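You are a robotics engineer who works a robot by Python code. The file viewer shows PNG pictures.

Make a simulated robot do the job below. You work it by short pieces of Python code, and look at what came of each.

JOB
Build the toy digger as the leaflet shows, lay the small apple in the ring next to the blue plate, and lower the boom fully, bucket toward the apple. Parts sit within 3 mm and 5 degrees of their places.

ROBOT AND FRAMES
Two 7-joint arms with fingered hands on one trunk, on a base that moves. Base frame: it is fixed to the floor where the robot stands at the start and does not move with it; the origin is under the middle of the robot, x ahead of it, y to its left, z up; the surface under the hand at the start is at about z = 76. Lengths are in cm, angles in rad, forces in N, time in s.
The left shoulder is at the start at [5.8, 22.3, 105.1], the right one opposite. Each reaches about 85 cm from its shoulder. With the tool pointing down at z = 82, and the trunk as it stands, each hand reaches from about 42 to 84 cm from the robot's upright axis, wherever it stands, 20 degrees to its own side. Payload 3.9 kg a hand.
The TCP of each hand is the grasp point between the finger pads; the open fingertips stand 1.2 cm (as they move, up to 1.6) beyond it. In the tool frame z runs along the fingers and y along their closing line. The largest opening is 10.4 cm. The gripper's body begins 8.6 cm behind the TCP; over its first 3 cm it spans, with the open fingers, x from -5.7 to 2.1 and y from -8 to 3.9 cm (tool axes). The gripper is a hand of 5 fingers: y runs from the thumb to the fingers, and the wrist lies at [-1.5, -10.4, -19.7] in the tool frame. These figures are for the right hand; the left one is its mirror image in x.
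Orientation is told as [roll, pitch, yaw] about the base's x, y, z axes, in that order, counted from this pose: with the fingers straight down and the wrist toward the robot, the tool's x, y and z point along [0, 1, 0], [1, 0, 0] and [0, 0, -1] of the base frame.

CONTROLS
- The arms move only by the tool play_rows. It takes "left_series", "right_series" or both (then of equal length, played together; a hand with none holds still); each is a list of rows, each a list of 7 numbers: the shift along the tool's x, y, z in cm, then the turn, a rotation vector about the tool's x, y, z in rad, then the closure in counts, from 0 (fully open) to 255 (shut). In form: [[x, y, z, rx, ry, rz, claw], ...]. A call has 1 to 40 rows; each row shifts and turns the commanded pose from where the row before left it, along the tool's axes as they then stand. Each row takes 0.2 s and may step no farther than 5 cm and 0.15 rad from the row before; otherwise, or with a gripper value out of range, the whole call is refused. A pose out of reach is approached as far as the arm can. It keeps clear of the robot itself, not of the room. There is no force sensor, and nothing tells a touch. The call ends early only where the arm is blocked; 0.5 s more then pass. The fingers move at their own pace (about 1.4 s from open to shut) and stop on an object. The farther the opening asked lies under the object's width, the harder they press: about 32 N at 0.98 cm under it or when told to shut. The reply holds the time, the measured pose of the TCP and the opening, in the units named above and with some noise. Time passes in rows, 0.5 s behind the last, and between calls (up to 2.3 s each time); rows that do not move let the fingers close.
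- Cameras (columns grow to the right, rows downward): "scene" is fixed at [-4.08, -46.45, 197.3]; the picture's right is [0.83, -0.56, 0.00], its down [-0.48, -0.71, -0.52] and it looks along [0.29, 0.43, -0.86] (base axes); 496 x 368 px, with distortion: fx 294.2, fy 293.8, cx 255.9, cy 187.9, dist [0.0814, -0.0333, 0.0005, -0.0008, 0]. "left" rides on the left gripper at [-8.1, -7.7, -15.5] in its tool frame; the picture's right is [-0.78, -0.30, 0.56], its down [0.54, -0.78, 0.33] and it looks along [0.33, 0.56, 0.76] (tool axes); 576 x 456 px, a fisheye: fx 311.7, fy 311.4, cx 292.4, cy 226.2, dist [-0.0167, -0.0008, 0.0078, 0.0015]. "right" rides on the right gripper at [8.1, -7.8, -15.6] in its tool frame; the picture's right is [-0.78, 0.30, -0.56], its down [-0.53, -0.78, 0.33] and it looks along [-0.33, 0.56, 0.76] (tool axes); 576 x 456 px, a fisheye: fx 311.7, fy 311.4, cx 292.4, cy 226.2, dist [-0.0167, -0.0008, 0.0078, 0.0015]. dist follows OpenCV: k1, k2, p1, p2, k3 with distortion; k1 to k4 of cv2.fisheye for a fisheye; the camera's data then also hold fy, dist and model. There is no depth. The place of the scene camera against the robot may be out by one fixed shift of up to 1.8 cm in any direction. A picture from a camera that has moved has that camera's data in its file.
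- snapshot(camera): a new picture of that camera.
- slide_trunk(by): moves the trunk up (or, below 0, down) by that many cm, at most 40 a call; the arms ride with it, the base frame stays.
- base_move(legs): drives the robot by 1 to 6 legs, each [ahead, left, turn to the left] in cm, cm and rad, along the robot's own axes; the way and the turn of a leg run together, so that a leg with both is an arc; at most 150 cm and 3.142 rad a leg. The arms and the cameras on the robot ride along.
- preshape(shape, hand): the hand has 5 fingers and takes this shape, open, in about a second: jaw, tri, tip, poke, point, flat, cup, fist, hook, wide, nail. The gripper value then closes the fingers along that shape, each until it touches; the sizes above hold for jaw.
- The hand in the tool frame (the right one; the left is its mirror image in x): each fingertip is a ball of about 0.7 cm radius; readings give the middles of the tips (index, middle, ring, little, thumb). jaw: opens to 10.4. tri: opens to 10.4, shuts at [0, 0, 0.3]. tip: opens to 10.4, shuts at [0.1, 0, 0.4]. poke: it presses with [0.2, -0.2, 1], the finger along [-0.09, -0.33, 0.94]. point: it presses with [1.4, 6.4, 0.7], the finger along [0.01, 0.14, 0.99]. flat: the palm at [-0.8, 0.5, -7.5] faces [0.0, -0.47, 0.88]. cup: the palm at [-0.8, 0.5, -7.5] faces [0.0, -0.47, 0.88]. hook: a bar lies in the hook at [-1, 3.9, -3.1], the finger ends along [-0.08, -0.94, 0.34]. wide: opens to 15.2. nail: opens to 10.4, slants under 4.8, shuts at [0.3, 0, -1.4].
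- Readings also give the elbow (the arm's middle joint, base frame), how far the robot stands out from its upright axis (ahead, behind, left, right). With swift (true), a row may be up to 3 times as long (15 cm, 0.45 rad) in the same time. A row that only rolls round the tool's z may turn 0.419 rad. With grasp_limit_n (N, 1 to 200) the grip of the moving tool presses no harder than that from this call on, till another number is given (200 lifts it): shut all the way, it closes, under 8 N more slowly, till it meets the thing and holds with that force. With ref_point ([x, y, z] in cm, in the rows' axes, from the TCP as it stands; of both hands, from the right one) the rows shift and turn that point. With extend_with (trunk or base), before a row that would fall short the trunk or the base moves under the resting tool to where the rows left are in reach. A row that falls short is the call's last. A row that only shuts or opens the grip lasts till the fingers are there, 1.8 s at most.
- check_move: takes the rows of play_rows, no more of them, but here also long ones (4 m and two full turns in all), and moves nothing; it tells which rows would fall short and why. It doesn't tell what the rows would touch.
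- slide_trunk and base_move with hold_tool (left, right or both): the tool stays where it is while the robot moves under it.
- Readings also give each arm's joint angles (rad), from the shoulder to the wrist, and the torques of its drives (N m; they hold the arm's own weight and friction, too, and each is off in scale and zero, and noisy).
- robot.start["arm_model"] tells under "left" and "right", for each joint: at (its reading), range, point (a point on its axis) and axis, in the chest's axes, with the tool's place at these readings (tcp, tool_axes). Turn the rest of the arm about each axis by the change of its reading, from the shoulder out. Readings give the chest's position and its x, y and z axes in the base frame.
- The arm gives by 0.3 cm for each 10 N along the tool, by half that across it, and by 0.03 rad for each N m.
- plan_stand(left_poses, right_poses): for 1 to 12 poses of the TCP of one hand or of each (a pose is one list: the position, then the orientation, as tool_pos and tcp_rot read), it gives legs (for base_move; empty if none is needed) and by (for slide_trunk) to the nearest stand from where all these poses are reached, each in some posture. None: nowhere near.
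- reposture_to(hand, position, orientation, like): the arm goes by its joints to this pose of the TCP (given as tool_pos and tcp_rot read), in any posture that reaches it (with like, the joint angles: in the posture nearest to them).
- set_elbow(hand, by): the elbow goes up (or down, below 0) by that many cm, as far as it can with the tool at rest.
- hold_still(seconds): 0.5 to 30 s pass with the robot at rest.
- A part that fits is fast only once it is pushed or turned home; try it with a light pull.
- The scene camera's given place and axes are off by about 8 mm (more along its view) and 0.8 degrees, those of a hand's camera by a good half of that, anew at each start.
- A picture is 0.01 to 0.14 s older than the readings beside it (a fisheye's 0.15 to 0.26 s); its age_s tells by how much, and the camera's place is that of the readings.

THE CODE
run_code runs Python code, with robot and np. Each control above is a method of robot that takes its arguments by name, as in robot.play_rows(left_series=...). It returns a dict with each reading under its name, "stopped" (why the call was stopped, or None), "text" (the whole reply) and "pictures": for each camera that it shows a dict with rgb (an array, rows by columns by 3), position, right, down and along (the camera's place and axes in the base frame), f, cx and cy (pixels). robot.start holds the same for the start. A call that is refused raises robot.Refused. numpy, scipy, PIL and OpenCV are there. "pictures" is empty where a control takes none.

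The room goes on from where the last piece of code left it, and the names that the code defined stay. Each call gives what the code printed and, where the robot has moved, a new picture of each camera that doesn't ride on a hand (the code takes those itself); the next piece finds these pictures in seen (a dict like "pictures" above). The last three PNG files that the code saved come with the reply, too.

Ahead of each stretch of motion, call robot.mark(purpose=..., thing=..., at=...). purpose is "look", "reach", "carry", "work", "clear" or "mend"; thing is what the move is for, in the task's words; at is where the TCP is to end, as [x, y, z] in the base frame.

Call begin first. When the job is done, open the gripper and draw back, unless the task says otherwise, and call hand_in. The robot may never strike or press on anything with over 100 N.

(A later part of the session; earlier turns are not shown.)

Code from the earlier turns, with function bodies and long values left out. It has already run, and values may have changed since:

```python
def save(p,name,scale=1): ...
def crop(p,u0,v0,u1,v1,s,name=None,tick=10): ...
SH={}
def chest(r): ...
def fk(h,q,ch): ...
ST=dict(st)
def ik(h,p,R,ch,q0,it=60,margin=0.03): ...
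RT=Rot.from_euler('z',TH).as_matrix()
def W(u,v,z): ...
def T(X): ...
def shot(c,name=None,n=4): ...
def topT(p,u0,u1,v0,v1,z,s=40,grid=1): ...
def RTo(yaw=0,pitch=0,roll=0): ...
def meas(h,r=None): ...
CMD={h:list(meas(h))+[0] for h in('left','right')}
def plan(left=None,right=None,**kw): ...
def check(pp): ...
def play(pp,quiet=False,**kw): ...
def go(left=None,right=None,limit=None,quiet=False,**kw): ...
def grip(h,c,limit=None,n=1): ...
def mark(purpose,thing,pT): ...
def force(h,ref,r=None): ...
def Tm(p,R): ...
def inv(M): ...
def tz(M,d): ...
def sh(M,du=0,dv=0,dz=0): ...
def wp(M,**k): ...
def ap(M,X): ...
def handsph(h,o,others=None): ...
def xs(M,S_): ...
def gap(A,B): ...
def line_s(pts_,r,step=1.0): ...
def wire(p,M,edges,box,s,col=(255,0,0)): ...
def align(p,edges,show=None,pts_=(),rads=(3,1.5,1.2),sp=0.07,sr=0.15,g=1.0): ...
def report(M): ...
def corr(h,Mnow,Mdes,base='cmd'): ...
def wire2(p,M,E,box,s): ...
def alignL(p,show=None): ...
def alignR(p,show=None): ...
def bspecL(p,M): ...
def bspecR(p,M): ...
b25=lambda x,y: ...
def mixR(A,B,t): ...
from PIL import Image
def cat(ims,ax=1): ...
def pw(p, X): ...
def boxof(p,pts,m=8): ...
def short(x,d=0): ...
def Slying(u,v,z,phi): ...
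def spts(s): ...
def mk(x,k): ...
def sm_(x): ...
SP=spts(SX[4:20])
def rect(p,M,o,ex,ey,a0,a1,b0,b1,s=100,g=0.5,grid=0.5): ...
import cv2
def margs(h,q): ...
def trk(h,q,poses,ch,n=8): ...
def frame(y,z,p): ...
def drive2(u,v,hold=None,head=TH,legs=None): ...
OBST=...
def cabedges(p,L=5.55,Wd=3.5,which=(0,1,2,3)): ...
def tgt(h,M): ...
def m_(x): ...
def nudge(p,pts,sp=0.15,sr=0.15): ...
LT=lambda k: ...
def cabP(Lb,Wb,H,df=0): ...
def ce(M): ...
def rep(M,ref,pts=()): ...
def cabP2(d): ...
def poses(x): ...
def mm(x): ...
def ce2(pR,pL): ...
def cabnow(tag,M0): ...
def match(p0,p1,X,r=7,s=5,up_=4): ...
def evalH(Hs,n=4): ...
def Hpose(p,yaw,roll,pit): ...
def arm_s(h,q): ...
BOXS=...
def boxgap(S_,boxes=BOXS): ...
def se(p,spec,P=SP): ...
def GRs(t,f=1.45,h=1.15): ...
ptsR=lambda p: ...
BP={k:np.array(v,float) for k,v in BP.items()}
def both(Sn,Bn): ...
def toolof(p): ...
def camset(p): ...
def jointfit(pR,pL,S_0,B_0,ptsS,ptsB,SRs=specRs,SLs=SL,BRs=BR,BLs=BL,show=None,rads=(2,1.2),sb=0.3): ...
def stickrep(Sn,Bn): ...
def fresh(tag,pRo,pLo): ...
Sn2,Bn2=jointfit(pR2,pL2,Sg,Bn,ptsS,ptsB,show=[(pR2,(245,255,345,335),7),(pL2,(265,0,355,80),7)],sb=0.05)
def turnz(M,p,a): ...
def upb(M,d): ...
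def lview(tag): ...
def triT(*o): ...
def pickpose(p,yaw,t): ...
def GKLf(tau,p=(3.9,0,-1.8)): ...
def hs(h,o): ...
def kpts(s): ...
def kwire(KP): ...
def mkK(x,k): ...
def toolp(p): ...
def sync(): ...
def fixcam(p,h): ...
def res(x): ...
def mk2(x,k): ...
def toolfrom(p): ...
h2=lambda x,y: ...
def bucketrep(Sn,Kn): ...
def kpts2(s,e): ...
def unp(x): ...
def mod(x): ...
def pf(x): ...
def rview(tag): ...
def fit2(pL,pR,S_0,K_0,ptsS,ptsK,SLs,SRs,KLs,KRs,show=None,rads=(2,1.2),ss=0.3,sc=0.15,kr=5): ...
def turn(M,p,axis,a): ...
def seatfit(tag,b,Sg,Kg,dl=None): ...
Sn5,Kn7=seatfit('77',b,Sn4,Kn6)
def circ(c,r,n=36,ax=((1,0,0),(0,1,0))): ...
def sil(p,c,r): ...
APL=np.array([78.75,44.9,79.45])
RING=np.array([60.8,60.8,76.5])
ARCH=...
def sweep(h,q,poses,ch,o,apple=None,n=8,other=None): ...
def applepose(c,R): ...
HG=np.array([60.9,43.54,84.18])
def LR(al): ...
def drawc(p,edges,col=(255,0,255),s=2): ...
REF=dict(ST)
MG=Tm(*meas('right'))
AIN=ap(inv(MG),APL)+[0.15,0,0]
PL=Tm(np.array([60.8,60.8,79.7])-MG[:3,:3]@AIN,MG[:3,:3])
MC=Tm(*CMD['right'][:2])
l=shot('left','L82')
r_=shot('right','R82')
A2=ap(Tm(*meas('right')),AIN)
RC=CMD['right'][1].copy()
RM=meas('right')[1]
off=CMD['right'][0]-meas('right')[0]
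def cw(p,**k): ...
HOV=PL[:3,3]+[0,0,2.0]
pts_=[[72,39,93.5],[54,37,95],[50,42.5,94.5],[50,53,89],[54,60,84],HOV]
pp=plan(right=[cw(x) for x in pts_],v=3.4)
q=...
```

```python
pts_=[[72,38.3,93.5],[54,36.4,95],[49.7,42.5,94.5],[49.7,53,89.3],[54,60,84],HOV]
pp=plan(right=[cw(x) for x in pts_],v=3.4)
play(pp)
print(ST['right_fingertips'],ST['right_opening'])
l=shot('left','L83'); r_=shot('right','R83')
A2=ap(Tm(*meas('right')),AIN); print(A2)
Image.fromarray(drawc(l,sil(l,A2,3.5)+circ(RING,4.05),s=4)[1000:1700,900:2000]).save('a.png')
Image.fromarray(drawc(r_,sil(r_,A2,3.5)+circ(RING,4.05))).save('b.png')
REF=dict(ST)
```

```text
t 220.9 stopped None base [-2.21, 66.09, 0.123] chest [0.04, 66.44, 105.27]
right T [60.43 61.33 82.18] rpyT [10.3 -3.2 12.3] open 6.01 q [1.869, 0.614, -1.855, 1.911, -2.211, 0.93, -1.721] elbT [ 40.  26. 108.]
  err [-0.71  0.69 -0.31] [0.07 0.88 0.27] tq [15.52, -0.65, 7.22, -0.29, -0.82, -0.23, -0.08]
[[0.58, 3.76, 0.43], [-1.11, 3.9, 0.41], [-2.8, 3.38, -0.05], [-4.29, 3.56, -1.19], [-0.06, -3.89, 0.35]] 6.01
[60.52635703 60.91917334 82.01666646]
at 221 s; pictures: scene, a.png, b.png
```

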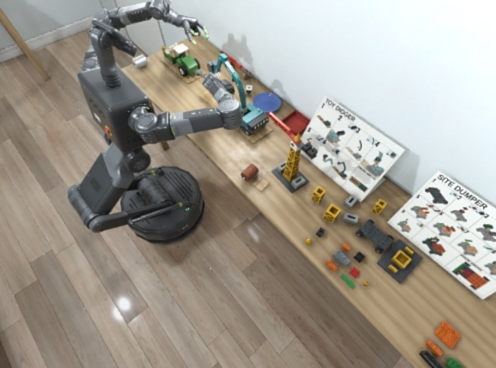

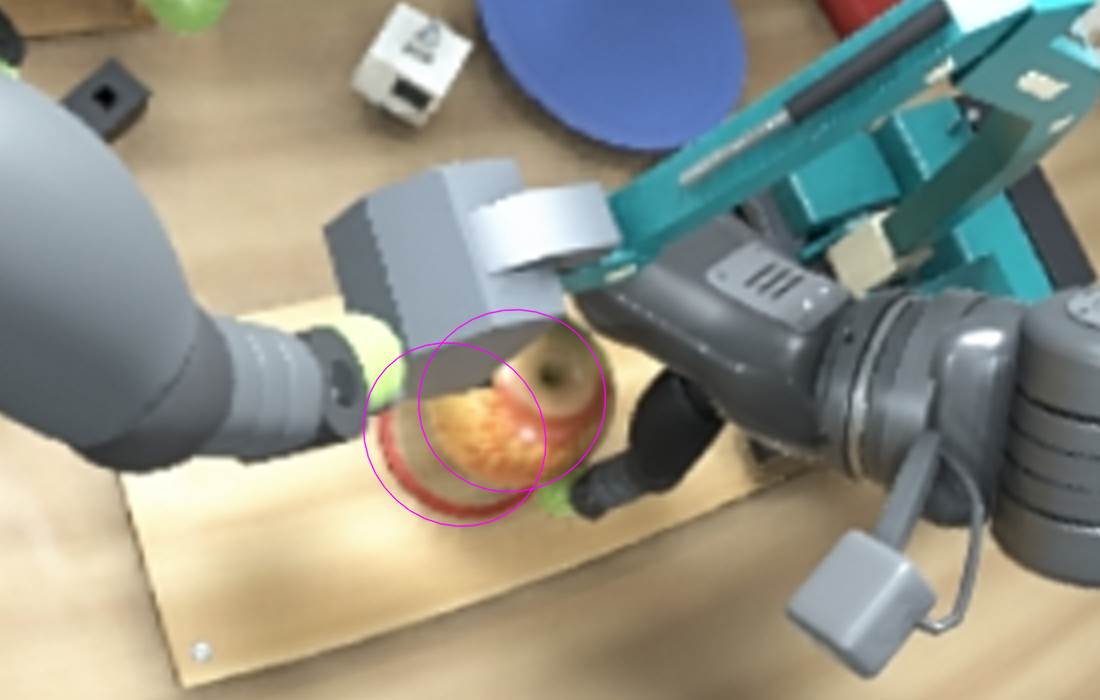

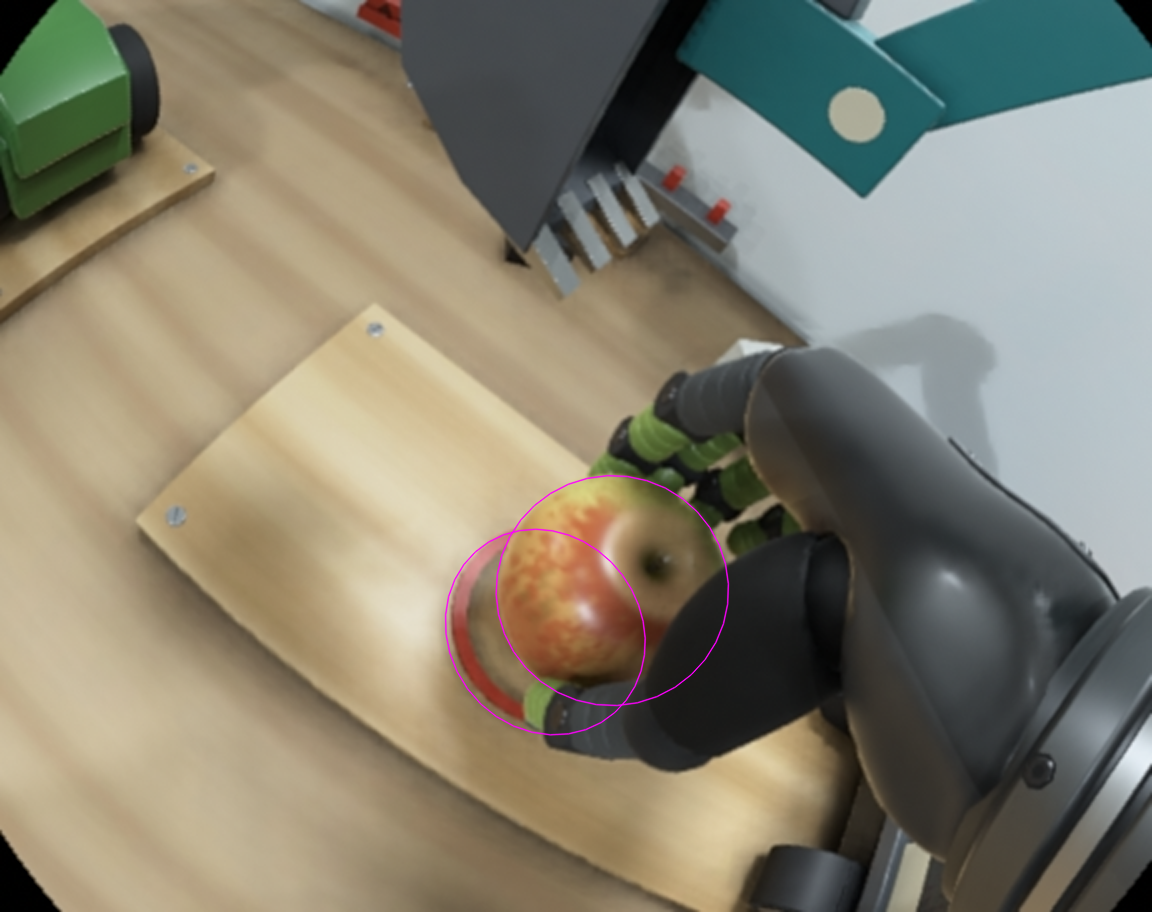

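```python
ims=[]
for k in ['R78','L79','R83']:
    im=topT(SH[k],55,67,55,67,76.7,s=36,grid=1)
    cv2.circle(im,(int((67-60.8)*36),int((67-60.8)*36)),int(3.75*36),(0,0,255),1)
    ims.append(im)
    x=topT(SH[k],55,67,55,67,76.7,s=36,grid=0).astype(float)
    m=(x[...,0]>1.7*x[...,1])&(x[...,0]>110); yy,xx=np.nonzero(m); U=67-yy/36;V=67-xx/36
    rr=np.hypot(U-60.8,V-60.8); ok=(rr>3.1)&(rr<4.5)
    if k!='R83':
        from scipy.optimize import least_squares
        s_=least_squares(lambda c:np.hypot(U[ok]-c[0],V[ok]-c[1])-c[2],[60.8,60.8,3.8]); print(k,s_.x.round(2),s_.fun.std().round(2))
Image.fromarray(np.hstack(ims)).save('a.png')
```

```text
R78 [60.82 60.83  3.63] 0.13
L79 [60.88 60.68  3.64] 0.1
at 221 s; pictures: a.png
```

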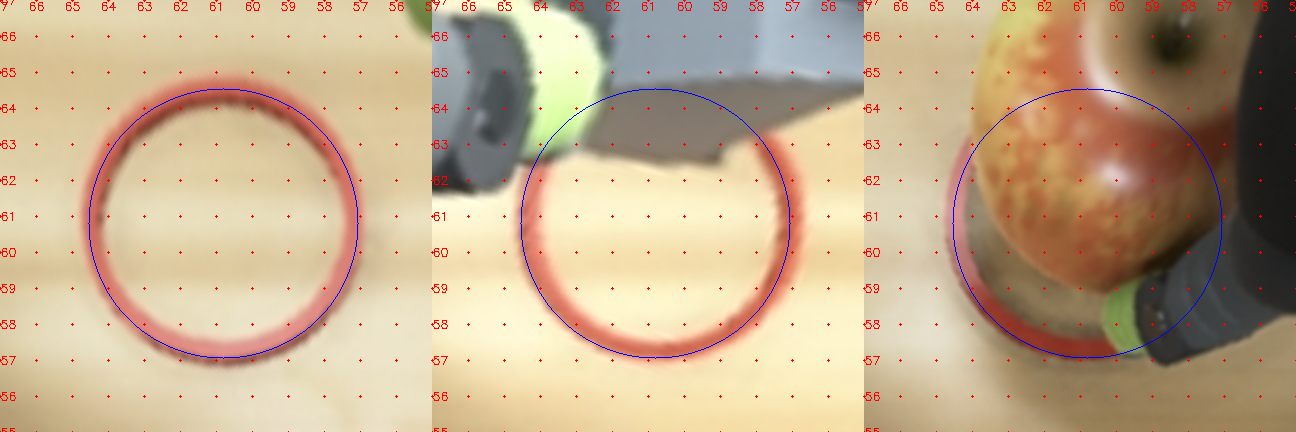

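```python
A2=ap(Tm(*meas('right')),AIN); d=np.array([60.85,60.78,79.68])-A2; MC=Tm(*CMD['right'][:2])
go(right=[wp(sh(MC,d[0],d[1],d[2]+0.7),v=1.2),wp(sh(MC,*d),v=0.4)])
A2=ap(Tm(*meas('right')),AIN); print(A2.round(2),ST['right_fingertips'],ST['right_opening']); force('right',REF)
l=shot('left','L84'); r_=shot('right','R84')
Image.fromarray(drawc(l,sil(l,A2,3.5),s=4)[1000:1700,900:2000]).save('a.png')
Image.fromarray(drawc(r_,sil(r_,A2,3.5))).save('b.png')
```

```text
t 222.8 stopped None base [-2.21, 66.09, 0.123] chest [0.04, 66.45, 105.27]
right T [60.73 61.29 79.89] rpyT [10.3 -3.3 12.3] open 5.97 q [1.819, 0.609, -1.869, 1.887, -2.271, 0.904, -1.707] elbT [ 40.  27. 107.]
  err [-0.72  0.79 -0.26] [0.1  0.77 0.27] tq [14.04, -0.27, 5.9, -0.07, -0.52, -0.01, -0.09]
[60.83 60.87 79.73] [[0.58, 3.76, 0.43], [-1.11, 3.9, 0.41], [-2.8, 3.38, -0.05], [-4.29, 3.56, -1.19], [-0.04, -3.85, 0.3]] 5.97
F(table) [0.1 0.7 3. ] M [-0.14 -0.06 -0.05] at(tool) [-4.5  0.6 -1.9]
at 223 s; pictures: scene, a.png, b.png
```

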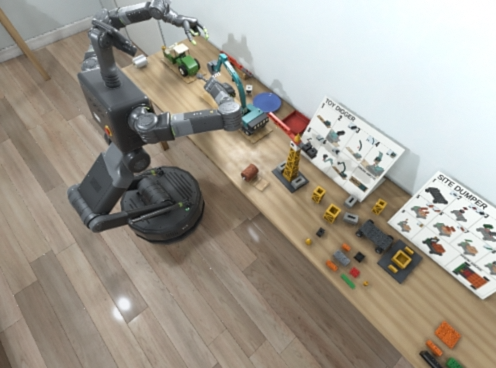

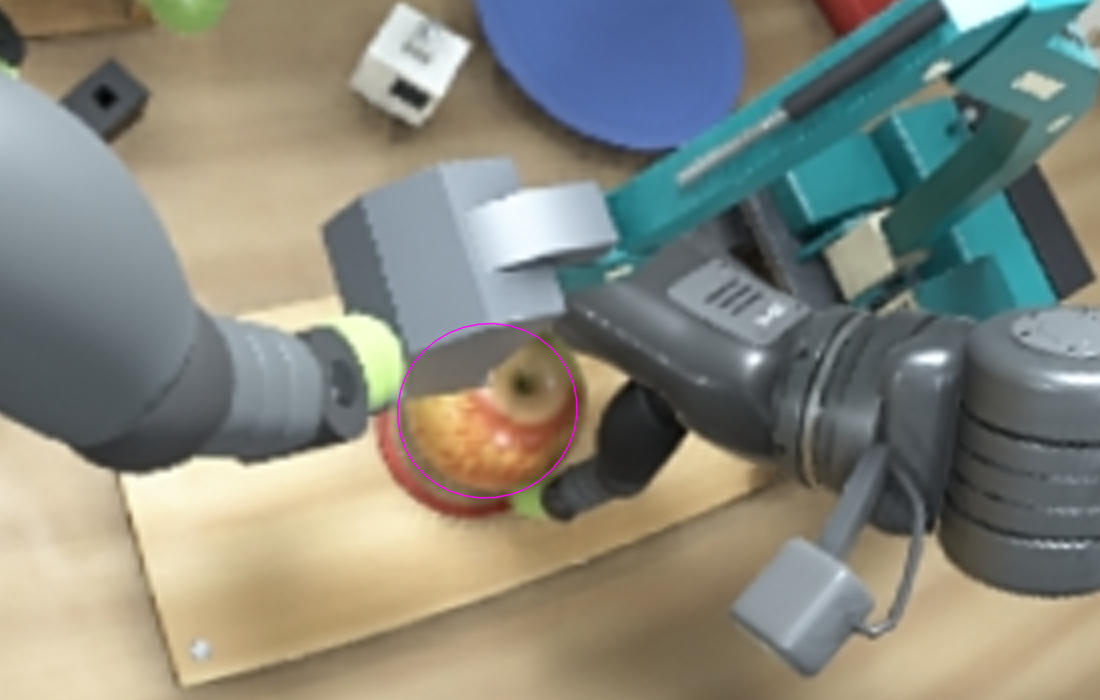

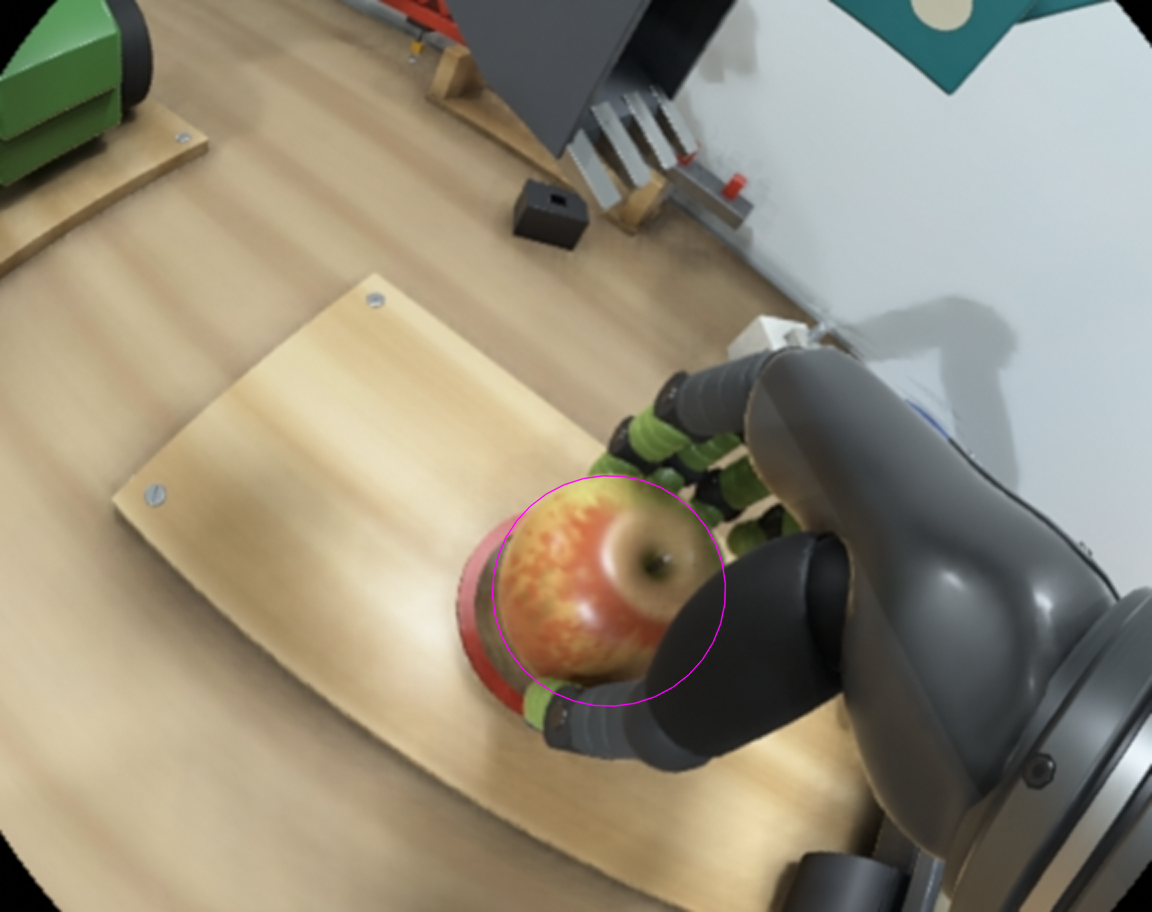

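```python
RC=CMD['right'][1].copy(); RM=meas('right')[1]; off=CMD['right'][0]-meas('right')[0]; P0=meas('right')[0]
APR=np.array([[60.85,60.85,79.7,3.5]])
def cw(p,R=None,**k): return wp(Tm(np.array(p)+off,RC if R is None else R@RM.T@RC),**k)
RV=RTo(18,-4,4)
CMD['right'][2]=255
pp=plan(right=[cw(P0+[0,-0.6,2.5],c=36,v=2.2),cw(P0+[-0.5,-2.2,5.3]),cw([50,56.5,88.5],RV)],v=3.4)
q=np.array(ST['right_joint angles'])
for p_,R_,c_ in pp['right']:
    M=Tm(p_-off,R_@RC.T@RM); S_=xs(M,handsph('right',9,None))
    q,e=ik('right',RT@M[:3,3],RT@M[:3,:3],chest(ST),q); P=T(fk('right',q,chest(ST))[2]); AS=np.vstack([line_s([P[3],P[5]],4.5,3)])
    print(M[:3,3].round(1),c_,'hand',gap(S_,ARCH),boxgap(S_),'apple',gap(S_,APR),'arm',gap(AS,ARCH)[0],gap(AS,OBST)[0],'m',margs('right',q).min().round(2))
r=check(pp)
```

```text
[60.7 61.2 80.4] 36 hand (4.0, 21, 48) 2.32 apple (0.9, 16, 0) arm 5.6 9.3 m 0.61
[60.7 60.7 81.9] 36 hand (4.2, 21, 48) 3.82 apple (1.2, 4, 0) arm 5.2 9.6 m 0.61
[60.1 59.7 84. ] 36 hand (4.1, 22, 42) 5.94 apple (1.8, 0, 0) arm 5.5 10.2 m 0.57
[58.3 58.7 85.7] 36 hand (3.8, 29, 23) 7.25 apple (2.2, 0, 0) arm 7.3 11.1 m 0.49
[55.6 57.9 86.7] 36 hand (4.5, 28, 23) 7.49 apple (2.8, 0, 0) arm 10.2 12.1 m 0.39
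[52.8 57.2 87.6] 36 hand (5.6, 27, 23) 7.6 apple (4.4, 0, 0) arm 13.2 13.3 m 0.28
[50.8 56.7 88.3] 36 hand (6.5, 27, 23) 7.31 apple (5.9, 0, 0) arm 15.4 14.2 m 0.21
[50.  56.5 88.5] 36 hand (7.0, 27, 23) 7.23 apple (6.6, 0, 0) arm 16.3 14.6 m 0.18
[8] every row is in reach
right fingertips at the last pose, as now bent (base frame): [[46.1, 64.2, 88.4], [47.0, 62.8, 88.3], [47.2, 61.1, 88.6], [47.9, 59.6, 89.7], [39.6, 60.5, 88.0]]
at 223 s; pictures: scene
```

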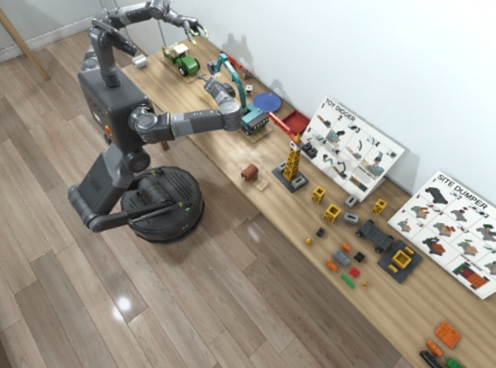

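```python
mark('clear','small apple',[50,56.5,88.5])
grip('right',36)
print(ST['right_opening'])
r_=shot('right','R85'); save(r_,'c.png',1)
if ST['right_opening']>8.5:
    play(pp)
l=shot('left','L86'); r_=shot('right','R86')
A2=APR[0,:3]
Image.fromarray(drawc(l,sil(l,A2,3.4),s=2)).save('a.png')
Image.fromarray(drawc(r_,sil(r_,A2,3.4))).save('b.png')
```

```text
t 224.4 stopped None base [-2.21, 66.09, 0.123] chest [0.04, 66.44, 105.27]
right T [60.85 61.23 79.75] rpyT [10.3 -3.2 12.3] open 8.99 q [1.817, 0.611, -1.869, 1.885, -2.272, 0.904, -1.707] elbT [ 40.  26. 106.]
  err [-0.61  0.73 -0.4 ] [0.07 0.88 0.27] tq [15.32, -0.92, 6.71, -0.51, -0.61, -0.22, -0.09]
8.99
t 226.5 stopped None base [-2.2, 66.09, 0.123] chest [0.35, 66.62, 105.0]
right T [50.27 56.38 88.52] rpyT [ 4.2 -4.1 17.7] open 8.99 q [2.117, 0.843, -1.854, 2.339, -2.093, 1.105, -1.752] elbT [ 34.  21. 113.]
  err [-0.46  0.67 -0.24] [ 0.28  0.75 -0.1 ] tq [11.07, -1.86, 5.29, -1.22, -0.82, -0.23, -0.13]
at 227 s; pictures: scene, c.png, a.png, b.png
```

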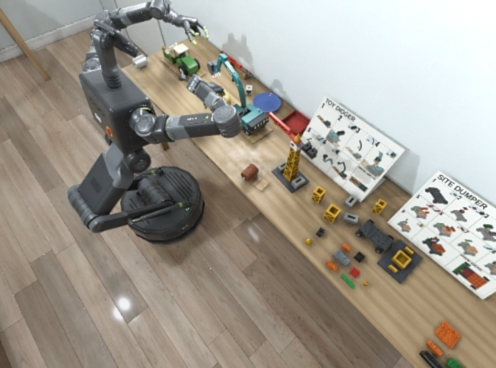

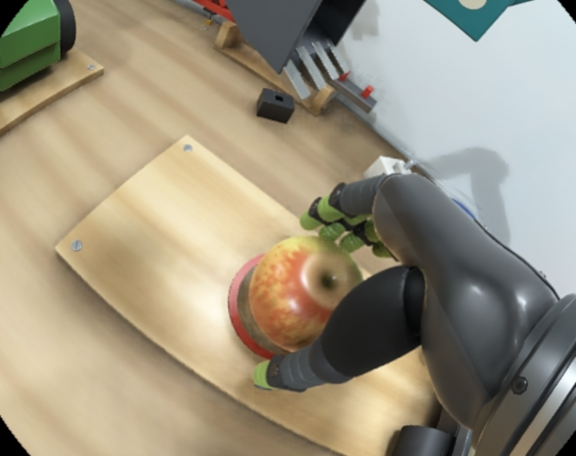

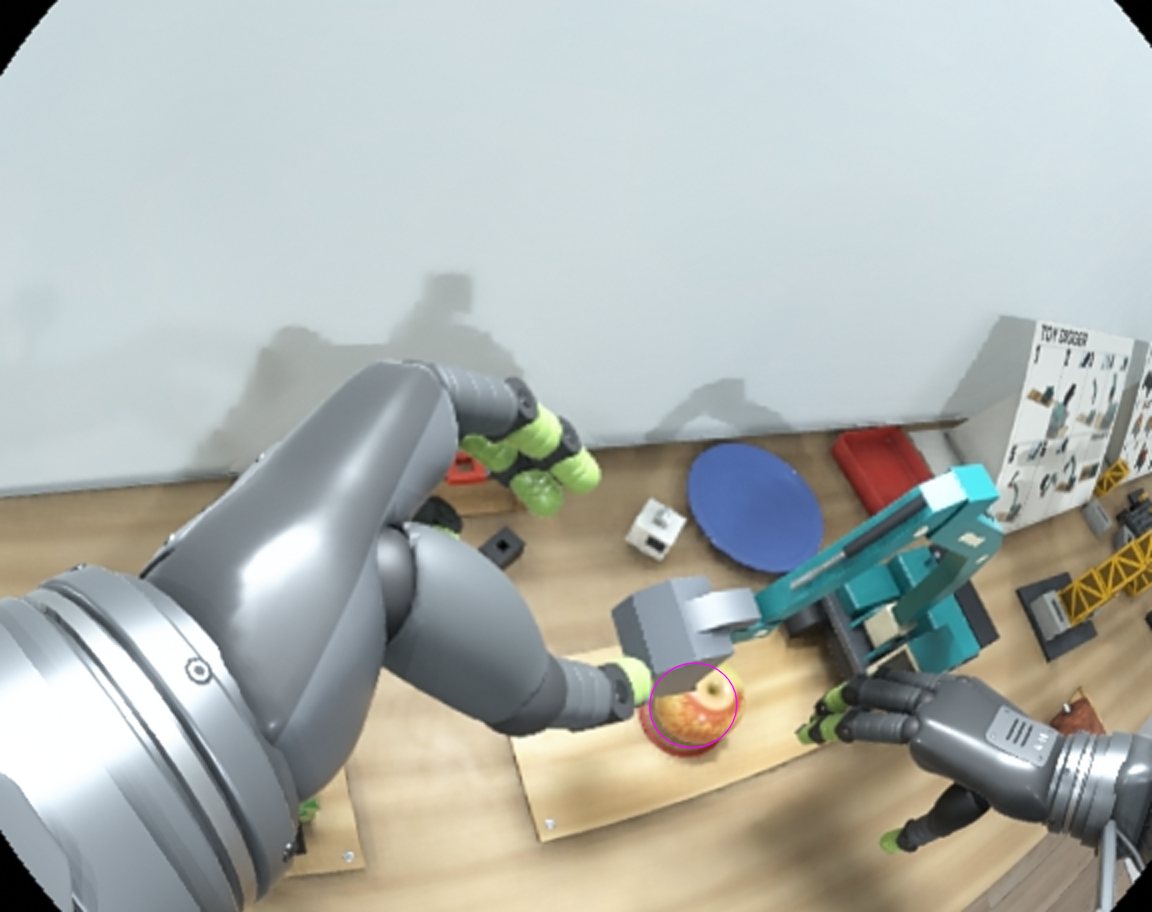

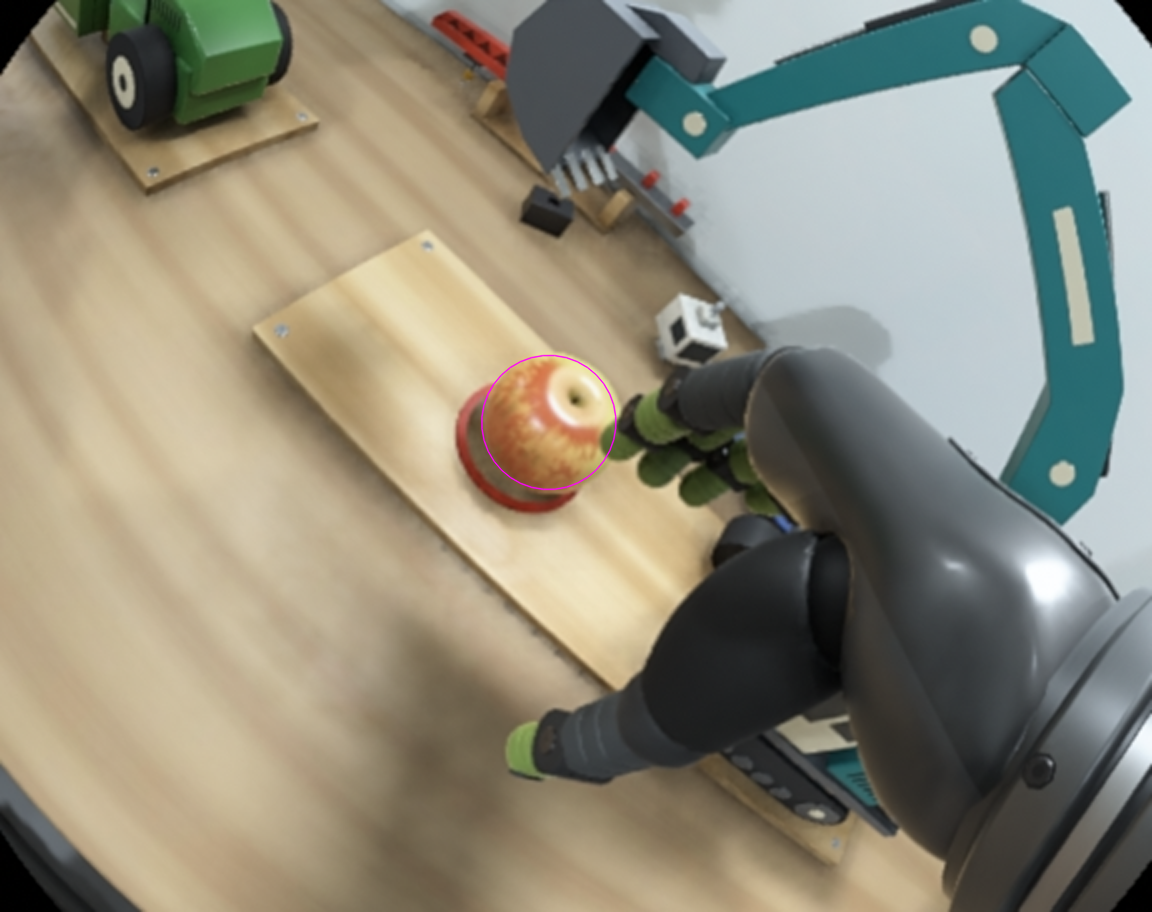

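```python
LF=np.array([80,0,86.])
res=[]
for k,p in SH.items():
    if p['cam']=='scene': continue
    try:
        px=pw(p,LF); d=np.linalg.norm(T(p['position'])-LF); al=(W(*LF)-np.array(p['position']))@np.array(p['along'])/d
        if 30<px[0]<546 and 30<px[1]<426 and al>0.3: res.append((round(d,1),k,px.round(0)))
    except Exception as e: pass
res.sort(key=lambda x:x[0]); print(res[:14])
ks=[x[1] for x in res[:6]]
Image.fromarray(np.vstack([np.hstack([SH[k]['rgb'] for k in ks[:3]]),np.hstack([SH[k]['rgb'] for k in ks[3:6]])])).save('a.png')
```

```text
[(np.float64(50.9), 'R12', array([503., 263.])), (np.float64(51.0), 'R13', array([498., 266.])), (np.float64(51.0), 'R14', array([502., 265.])), (np.float64(51.4), 'R11', array([491., 271.])), (np.float64(51.5), 'R9', array([491., 273.])), (np.float64(51.5), 'R10', array([486., 275.])), (np.float64(52.0), 'R8', array([479., 273.])), (np.float64(52.1), 'R79', array([516., 393.])), (np.float64(56.6), 'R15', array([467., 290.])), (np.float64(57.2), 'R0', array([259., 117.])), (np.float64(57.7), 'L59', array([183., 362.])), (np.float64(59.3), 'R36', array([249.,  33.])), (np.float64(59.3), 'R37', array([249.,  33.])), (np.float64(59.3), 'R39', array([251.,  31.]))]
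at 227 s; pictures: a.png
```

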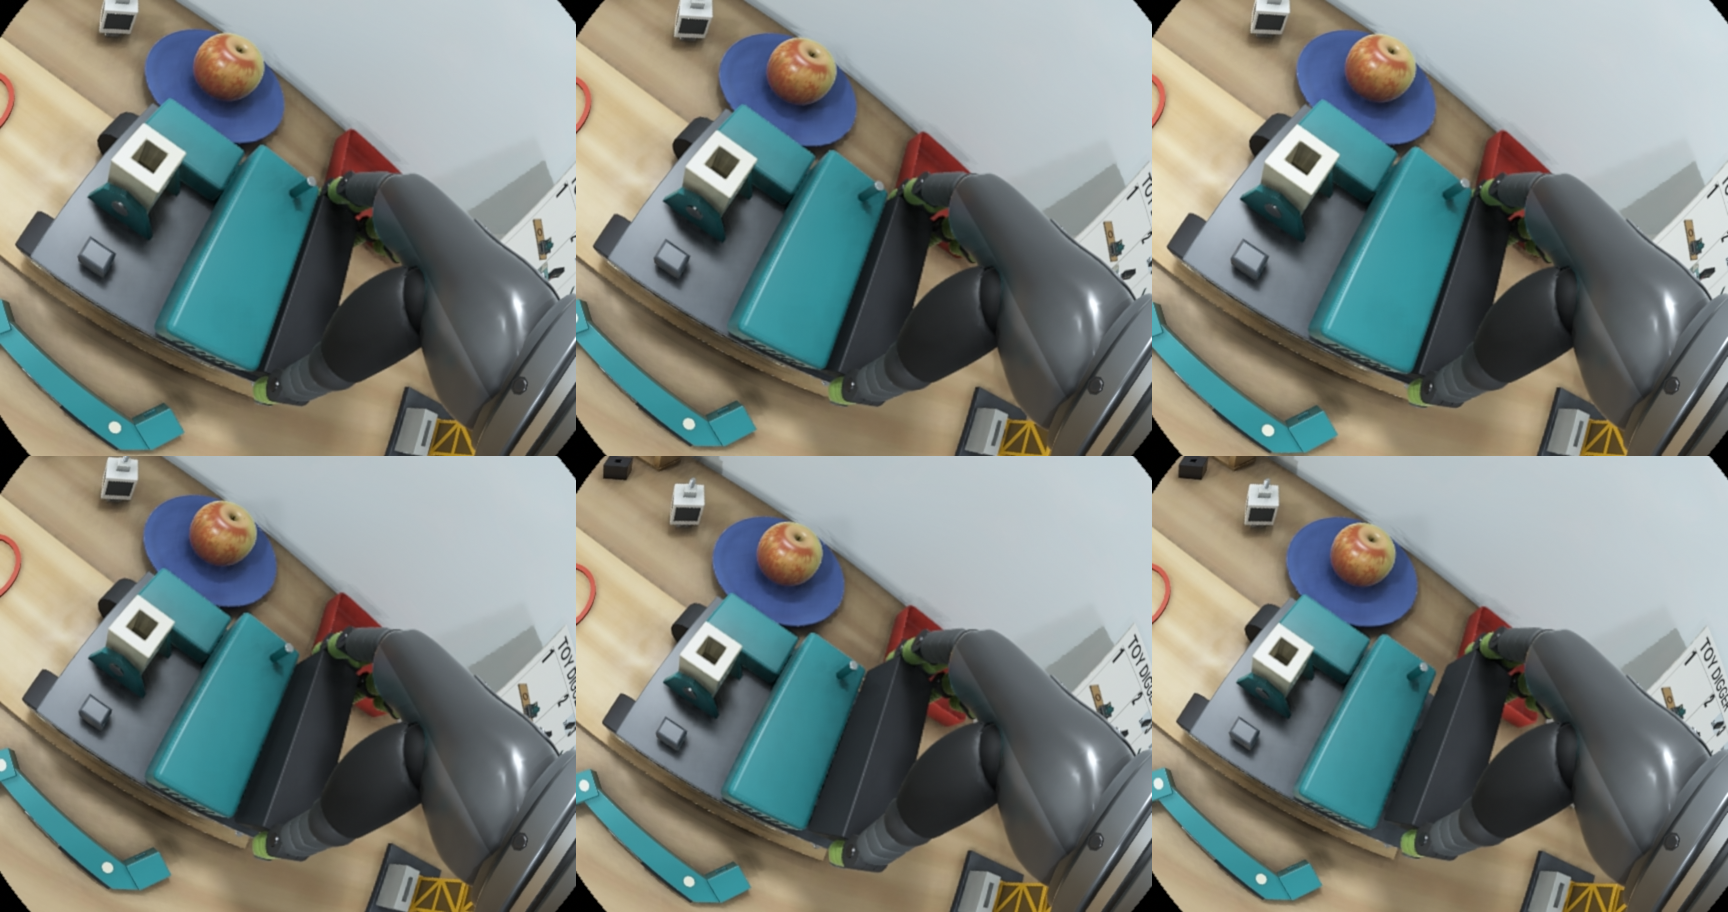

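```python
p=SH['R0']; crop(p,150,10,380,230,5,'a.png',tick=0)
s=shot('scene','S86',n=8); crop(s,295,90,410,205,9,'b.png',tick=0)
```

```text
at 227 s; pictures: a.png, b.png
```

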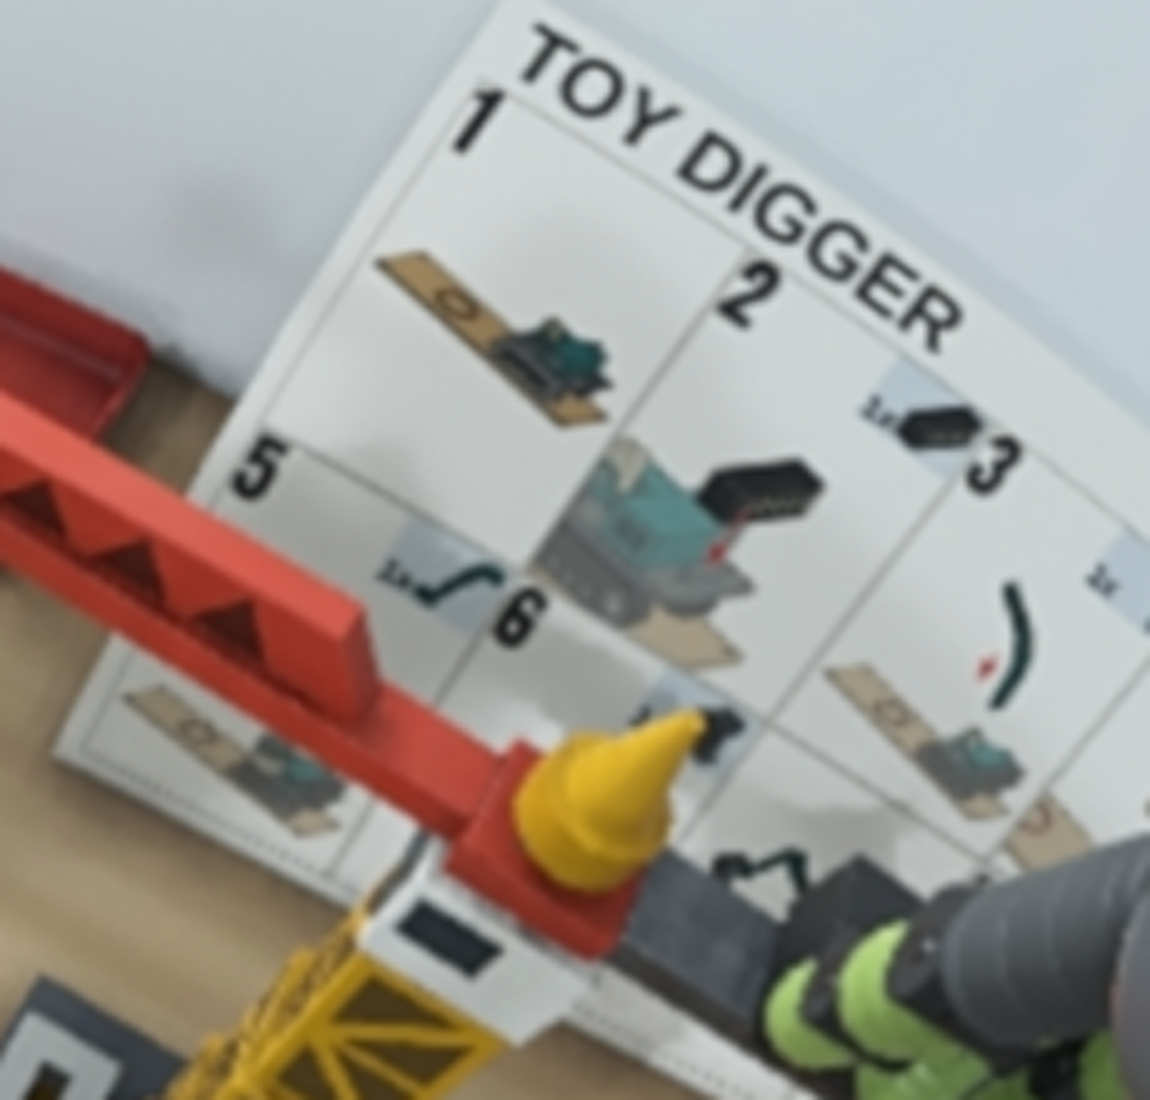

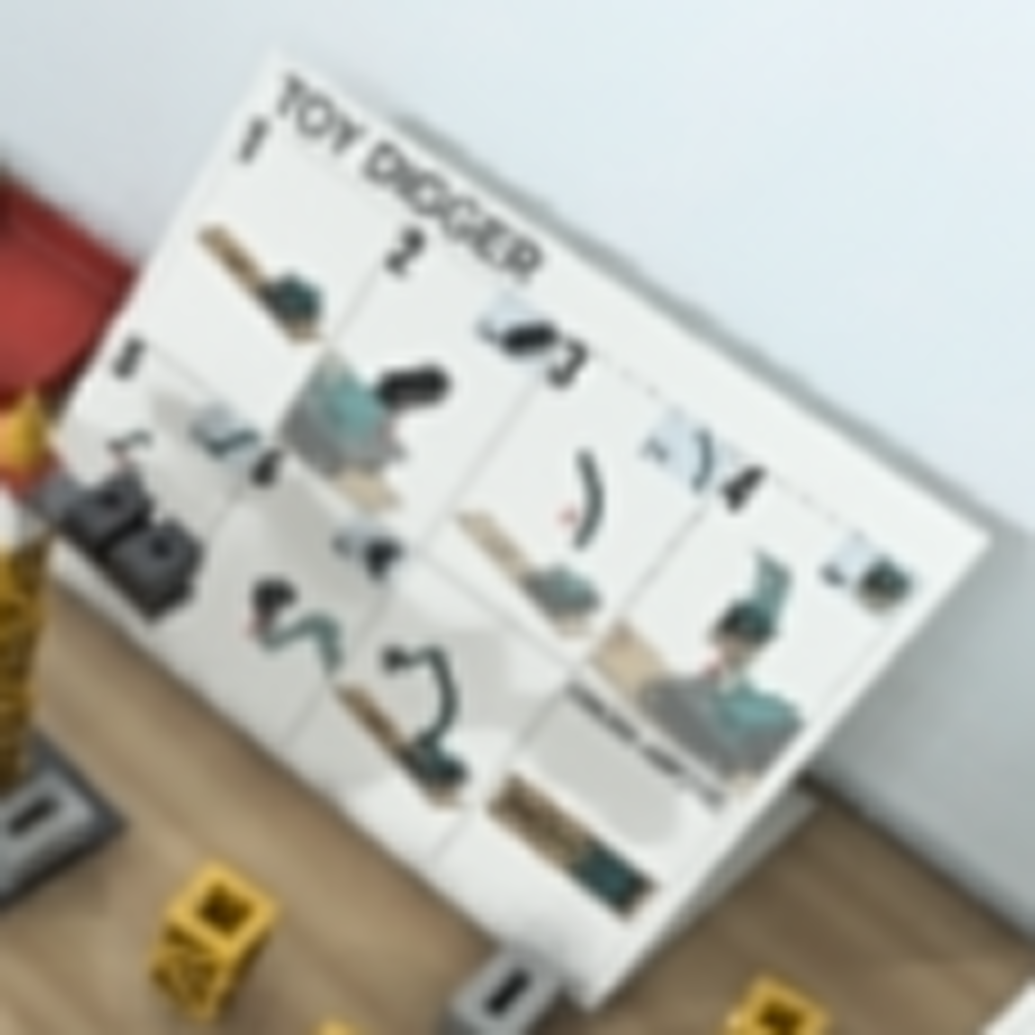

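```python
TB=ap(Sn5,np.array([1.39,0,0.9])); print('top block',TB)
RL=LR(30); GL=Tm(TB-RL@np.array([0,0,0.35]),RL)
def lower(M,a): return turn(M,HG,[-1,0,0],a)
q=np.array(ST['left_joint angles']); ML=Tm(*meas('left'))
RH=np.vstack([xs(Tm(*meas('right')),handsph('right',9,None))])
q=sweep('left',q,[ML,Tm([61.4,67,111.5],LR(38)),tz(GL,-4.5),GL],chest(ST),4.3,other=RH)
for a in range(0,37,6):
    M=lower(GL,a); q,e=ik('left',RT@M[:3,3],RT@M[:3,:3],chest(ST),q); P=T(fk('left',q,chest(ST))[2])
    A_=xs(lower(np.eye(4),a),ARCH)
    print(a,M[:3,3].round(1),q.round(2),margs('left',q).min().round(2),'elb',P[3].round(0),'wr',P[5].round(0),'R-hand vs L',gap(xs(M,handsph('left',2,None)),RH)[0],'R-hand vs arch',gap(A_,RH)[0])
```

```text
top block [ 61.2853163   57.35467687 106.39590376]
[ 61.4  67.  111.5] q [ 2.1   0.61 -1.35  1.68  1.52 -1.14  1.41] m 0.68 e 0.000 elb [ 38. 105. 115.] wr [ 51.  80. 126.] {'arch': 7.1, 'box': 27.19, 'obst': 43.2, 'a_arch': 25.0, 'a_obst': 56.6, 'wall': 21.1, 'oth': 16.1}
[ 61.3  59.8 110.6] q [ 2.17  0.36 -1.42  1.55  1.47 -1.23  1.47] m 0.76 e 0.000 elb [ 41.  98. 118.] wr [ 51.  71. 127.] {'arch': 2.7, 'box': 25.13, 'obst': 35.9, 'a_arch': 20.3, 'a_obst': 48.3, 'wall': 21.3, 'oth': 12.3}
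[ 61.3  57.5 106.7] q [ 2.12  0.32 -1.47  1.59  1.38 -1.18  1.55] m 0.72 e 0.000 elb [ 42.  97. 116.] wr [ 51.  69. 123.] {'arch': 0.5, 'box': 20.63, 'obst': 33.2, 'a_arch': 16.3, 'a_obst': 44.7, 'wall': 21.4, 'oth': 8.7}
0 [ 61.3  57.5 106.7] [ 2.12  0.32 -1.47  1.59  1.38 -1.18  1.55] 0.72 elb [ 42.  97. 116.] wr [ 51.  69. 123.] R-hand vs L 9.4 R-hand vs arch 6.7
6 [ 61.3  59.8 105.1] [ 2.05  0.45 -1.46  1.7   1.33 -1.08  1.61] 0.81 elb [ 41. 101. 114.] wr [ 51.  73. 120.] R-hand vs L 8.7 R-hand vs arch 6.0
12 [ 61.3  61.9 103.3] [ 1.97  0.56 -1.45  1.8   1.28 -0.97  1.65] 0.71 elb [ 40. 104. 111.] wr [ 51.  76. 117.] R-hand vs L 8.5 R-hand vs arch 4.9
18 [ 61.3  63.8 101.3] [ 1.88  0.66 -1.44  1.87  1.22 -0.84  1.69] 0.64 elb [ 39. 107. 108.] wr [ 51.  79. 113.] R-hand vs L 8.6 R-hand vs arch 3.8
24 [61.3 65.5 99.1] [ 1.78  0.75 -1.44  1.92  1.15 -0.71  1.72] 0.59 elb [ 37. 109. 105.] wr [ 51.  82. 109.] R-hand vs L 8.3 R-hand vs arch 2.8
30 [61.3 66.9 96.7] [ 1.66  0.82 -1.43  1.95  1.08 -0.56  1.74] 0.56 elb [ 36. 111. 103.] wr [ 51.  85. 105.] R-hand vs L 8.1 R-hand vs arch 2.0
36 [61.3 68.1 94.2] [ 1.54  0.87 -1.43  1.95  1.   -0.4   1.78] 0.57 elb [ 34. 112. 100.] wr [ 51.  87. 101.] R-hand vs L 8.3 R-hand vs arch 1.6
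at 227 s; pictures: none, as the robot has not moved
```

```python
mark('reach','boom',GL[:3,3])
pp=plan(left=[wp(tgt('left',Tm([61.4,66.5,111],LR(38))),c=150),wp(tgt('left',tz(GL,-4))),wp(tgt('left',GL),v=1.8)],v=3.5)
off=CMD['left'][0]-meas('left')[0]
for p_,R_,c_ in pp['left']: print((p_-off).round(1),c_,gap(xs(Tm(p_-off,R_),hs('left',4.3)),ARCH))
r=check(pp)
if 'every row is in reach' in r['text']:
    play(pp)
    l=shot('left','L87'); r_=shot('right','R87')
    save(l,'a.png',2); save(r_,'b.png',2)
    print('block in tool',ap(inv(Tm(*meas('left'))),TB).round(2),ST['left_fingertips'])
```

```text
[ 61.6  76.1 106.3] 150 (9.5, 4, 44)
[ 61.6  74.  107.4] 150 (9.4, 4, 44)
[ 61.5  71.  108.8] 150 (9.2, 0, 37)
[ 61.4  68.  110.1] 150 (7.2, 0, 36)
[ 61.4  64.9 110.7] 150 (5.1, 0, 36)
[ 61.3  61.8 110.4] 150 (3.2, 4, 36)
[ 61.3  59.5 109.5] 150 (1.8, 4, 36)
[ 61.3  58.4 108.2] 150 (0.9, 10, 35)
[ 61.3  57.8 107.1] 150 (0.5, 10, 35)
[ 61.3  57.5 106.7] 150 (0.5, 10, 35)
[10] every row is in reach
left fingertips at the last pose, as now bent (base frame): [[57.6, 64.2, 106.9], [57.5, 65.7, 106.1], [52.6, 69.5, 110.3], [52.3, 70.9, 110.3], [50.2, 64.1, 106.6]]
t 229.5 stopped None base [-2.21, 66.09, 0.123] chest [0.18, 66.38, 105.04]
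left T [ 61.43  57.7  106.71] rpyT [-30.4   0.1   0.7] open 4.18 q [2.124, 0.326, -1.471, 1.585, 1.386, -1.171, 1.564] elbT [ 41.  97. 116.]
  err [0.36 0.71 0.04] [-0.42  0.11  0.68] tq [15.18, 1.13, 6.62, -1.55, -0.6, 0.41, 0.06]
block in tool [-0.14 -0.15  0.45] [[-0.85, 2.84, 0.4], [0.92, 2.94, 0.35], [2.56, -0.7, -5.47], [3.65, -0.8, -6.17], [-0.01, -2.96, 0.31]]
at 230 s; pictures: scene, a.png, b.png
```

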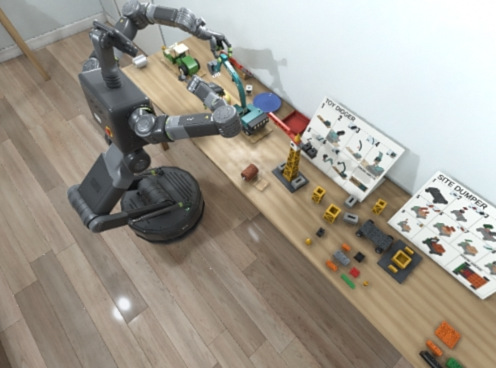

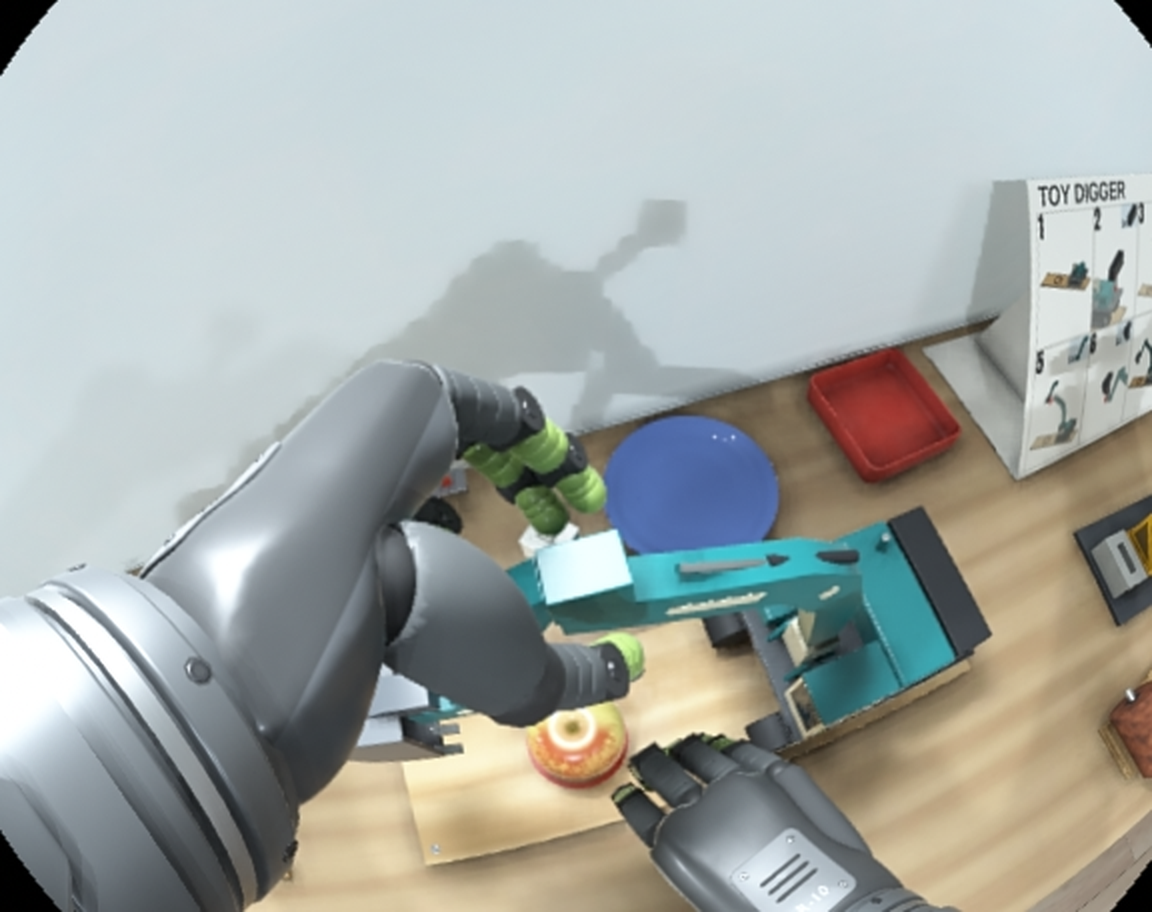

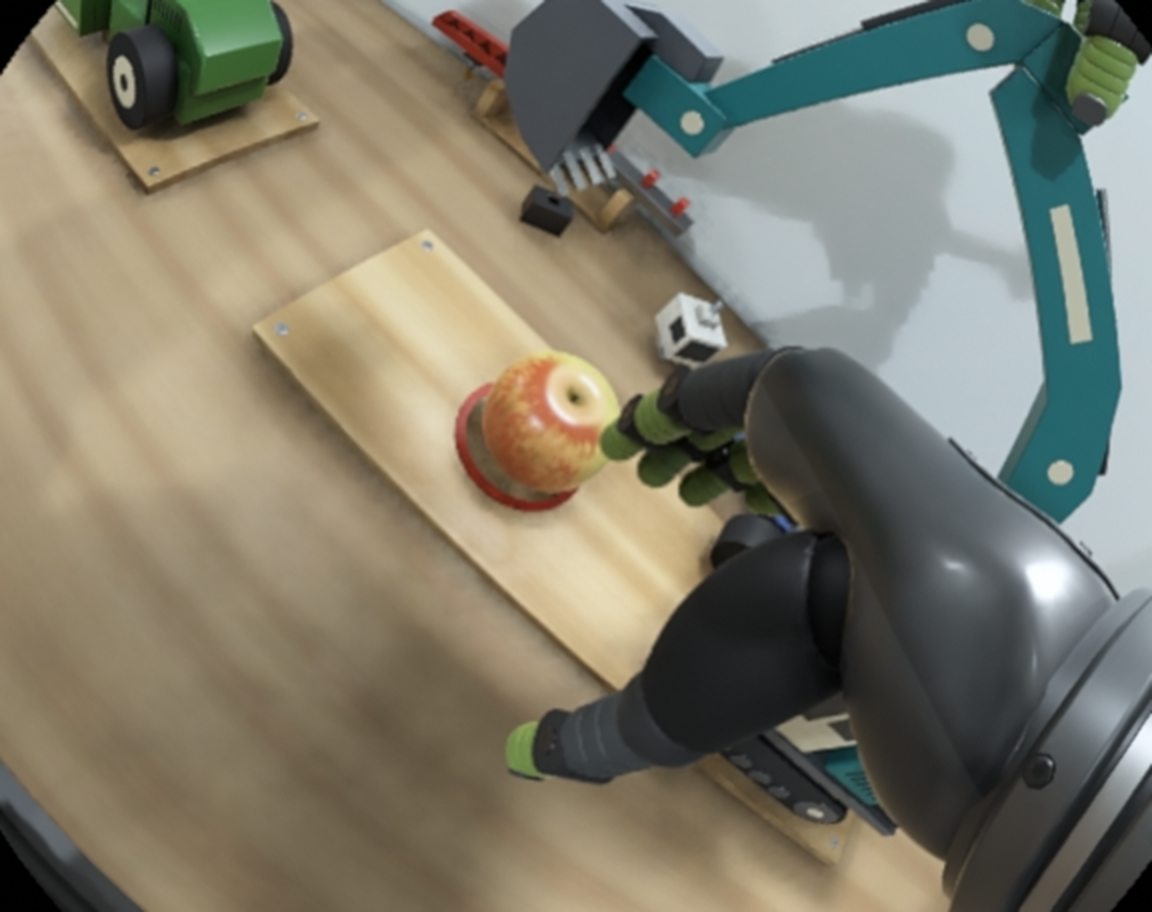

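```python
E=[(SP[a],SP[b]) for a,b in [('Br','Cr'),('Cr','Cl'),('Cl','Bl'),('Bl','Br'),('Al','Bl'),('Cl','Dl'),('Al','Dl'),('Ar','Br'),('Cr','Dr'),('Ar','Dr')]]
im1=wire(l,Sn5,E,np.array([240,230,360,340]),8)
EB=[(BP['v%dl'%i],BP['v%dl'%((i+1)%10)]) for i in range(10)]+[(BP['v%dr'%i],BP['v%dr'%((i+1)%10)]) for i in range(10)]
im2=wire(l,Bn2,EB,np.array([260,240,460,350]),5)
Image.fromarray(im1).save('a.png'); Image.fromarray(im2).save('b.png')
```

```text
at 230 s; pictures: a.png, b.png
```

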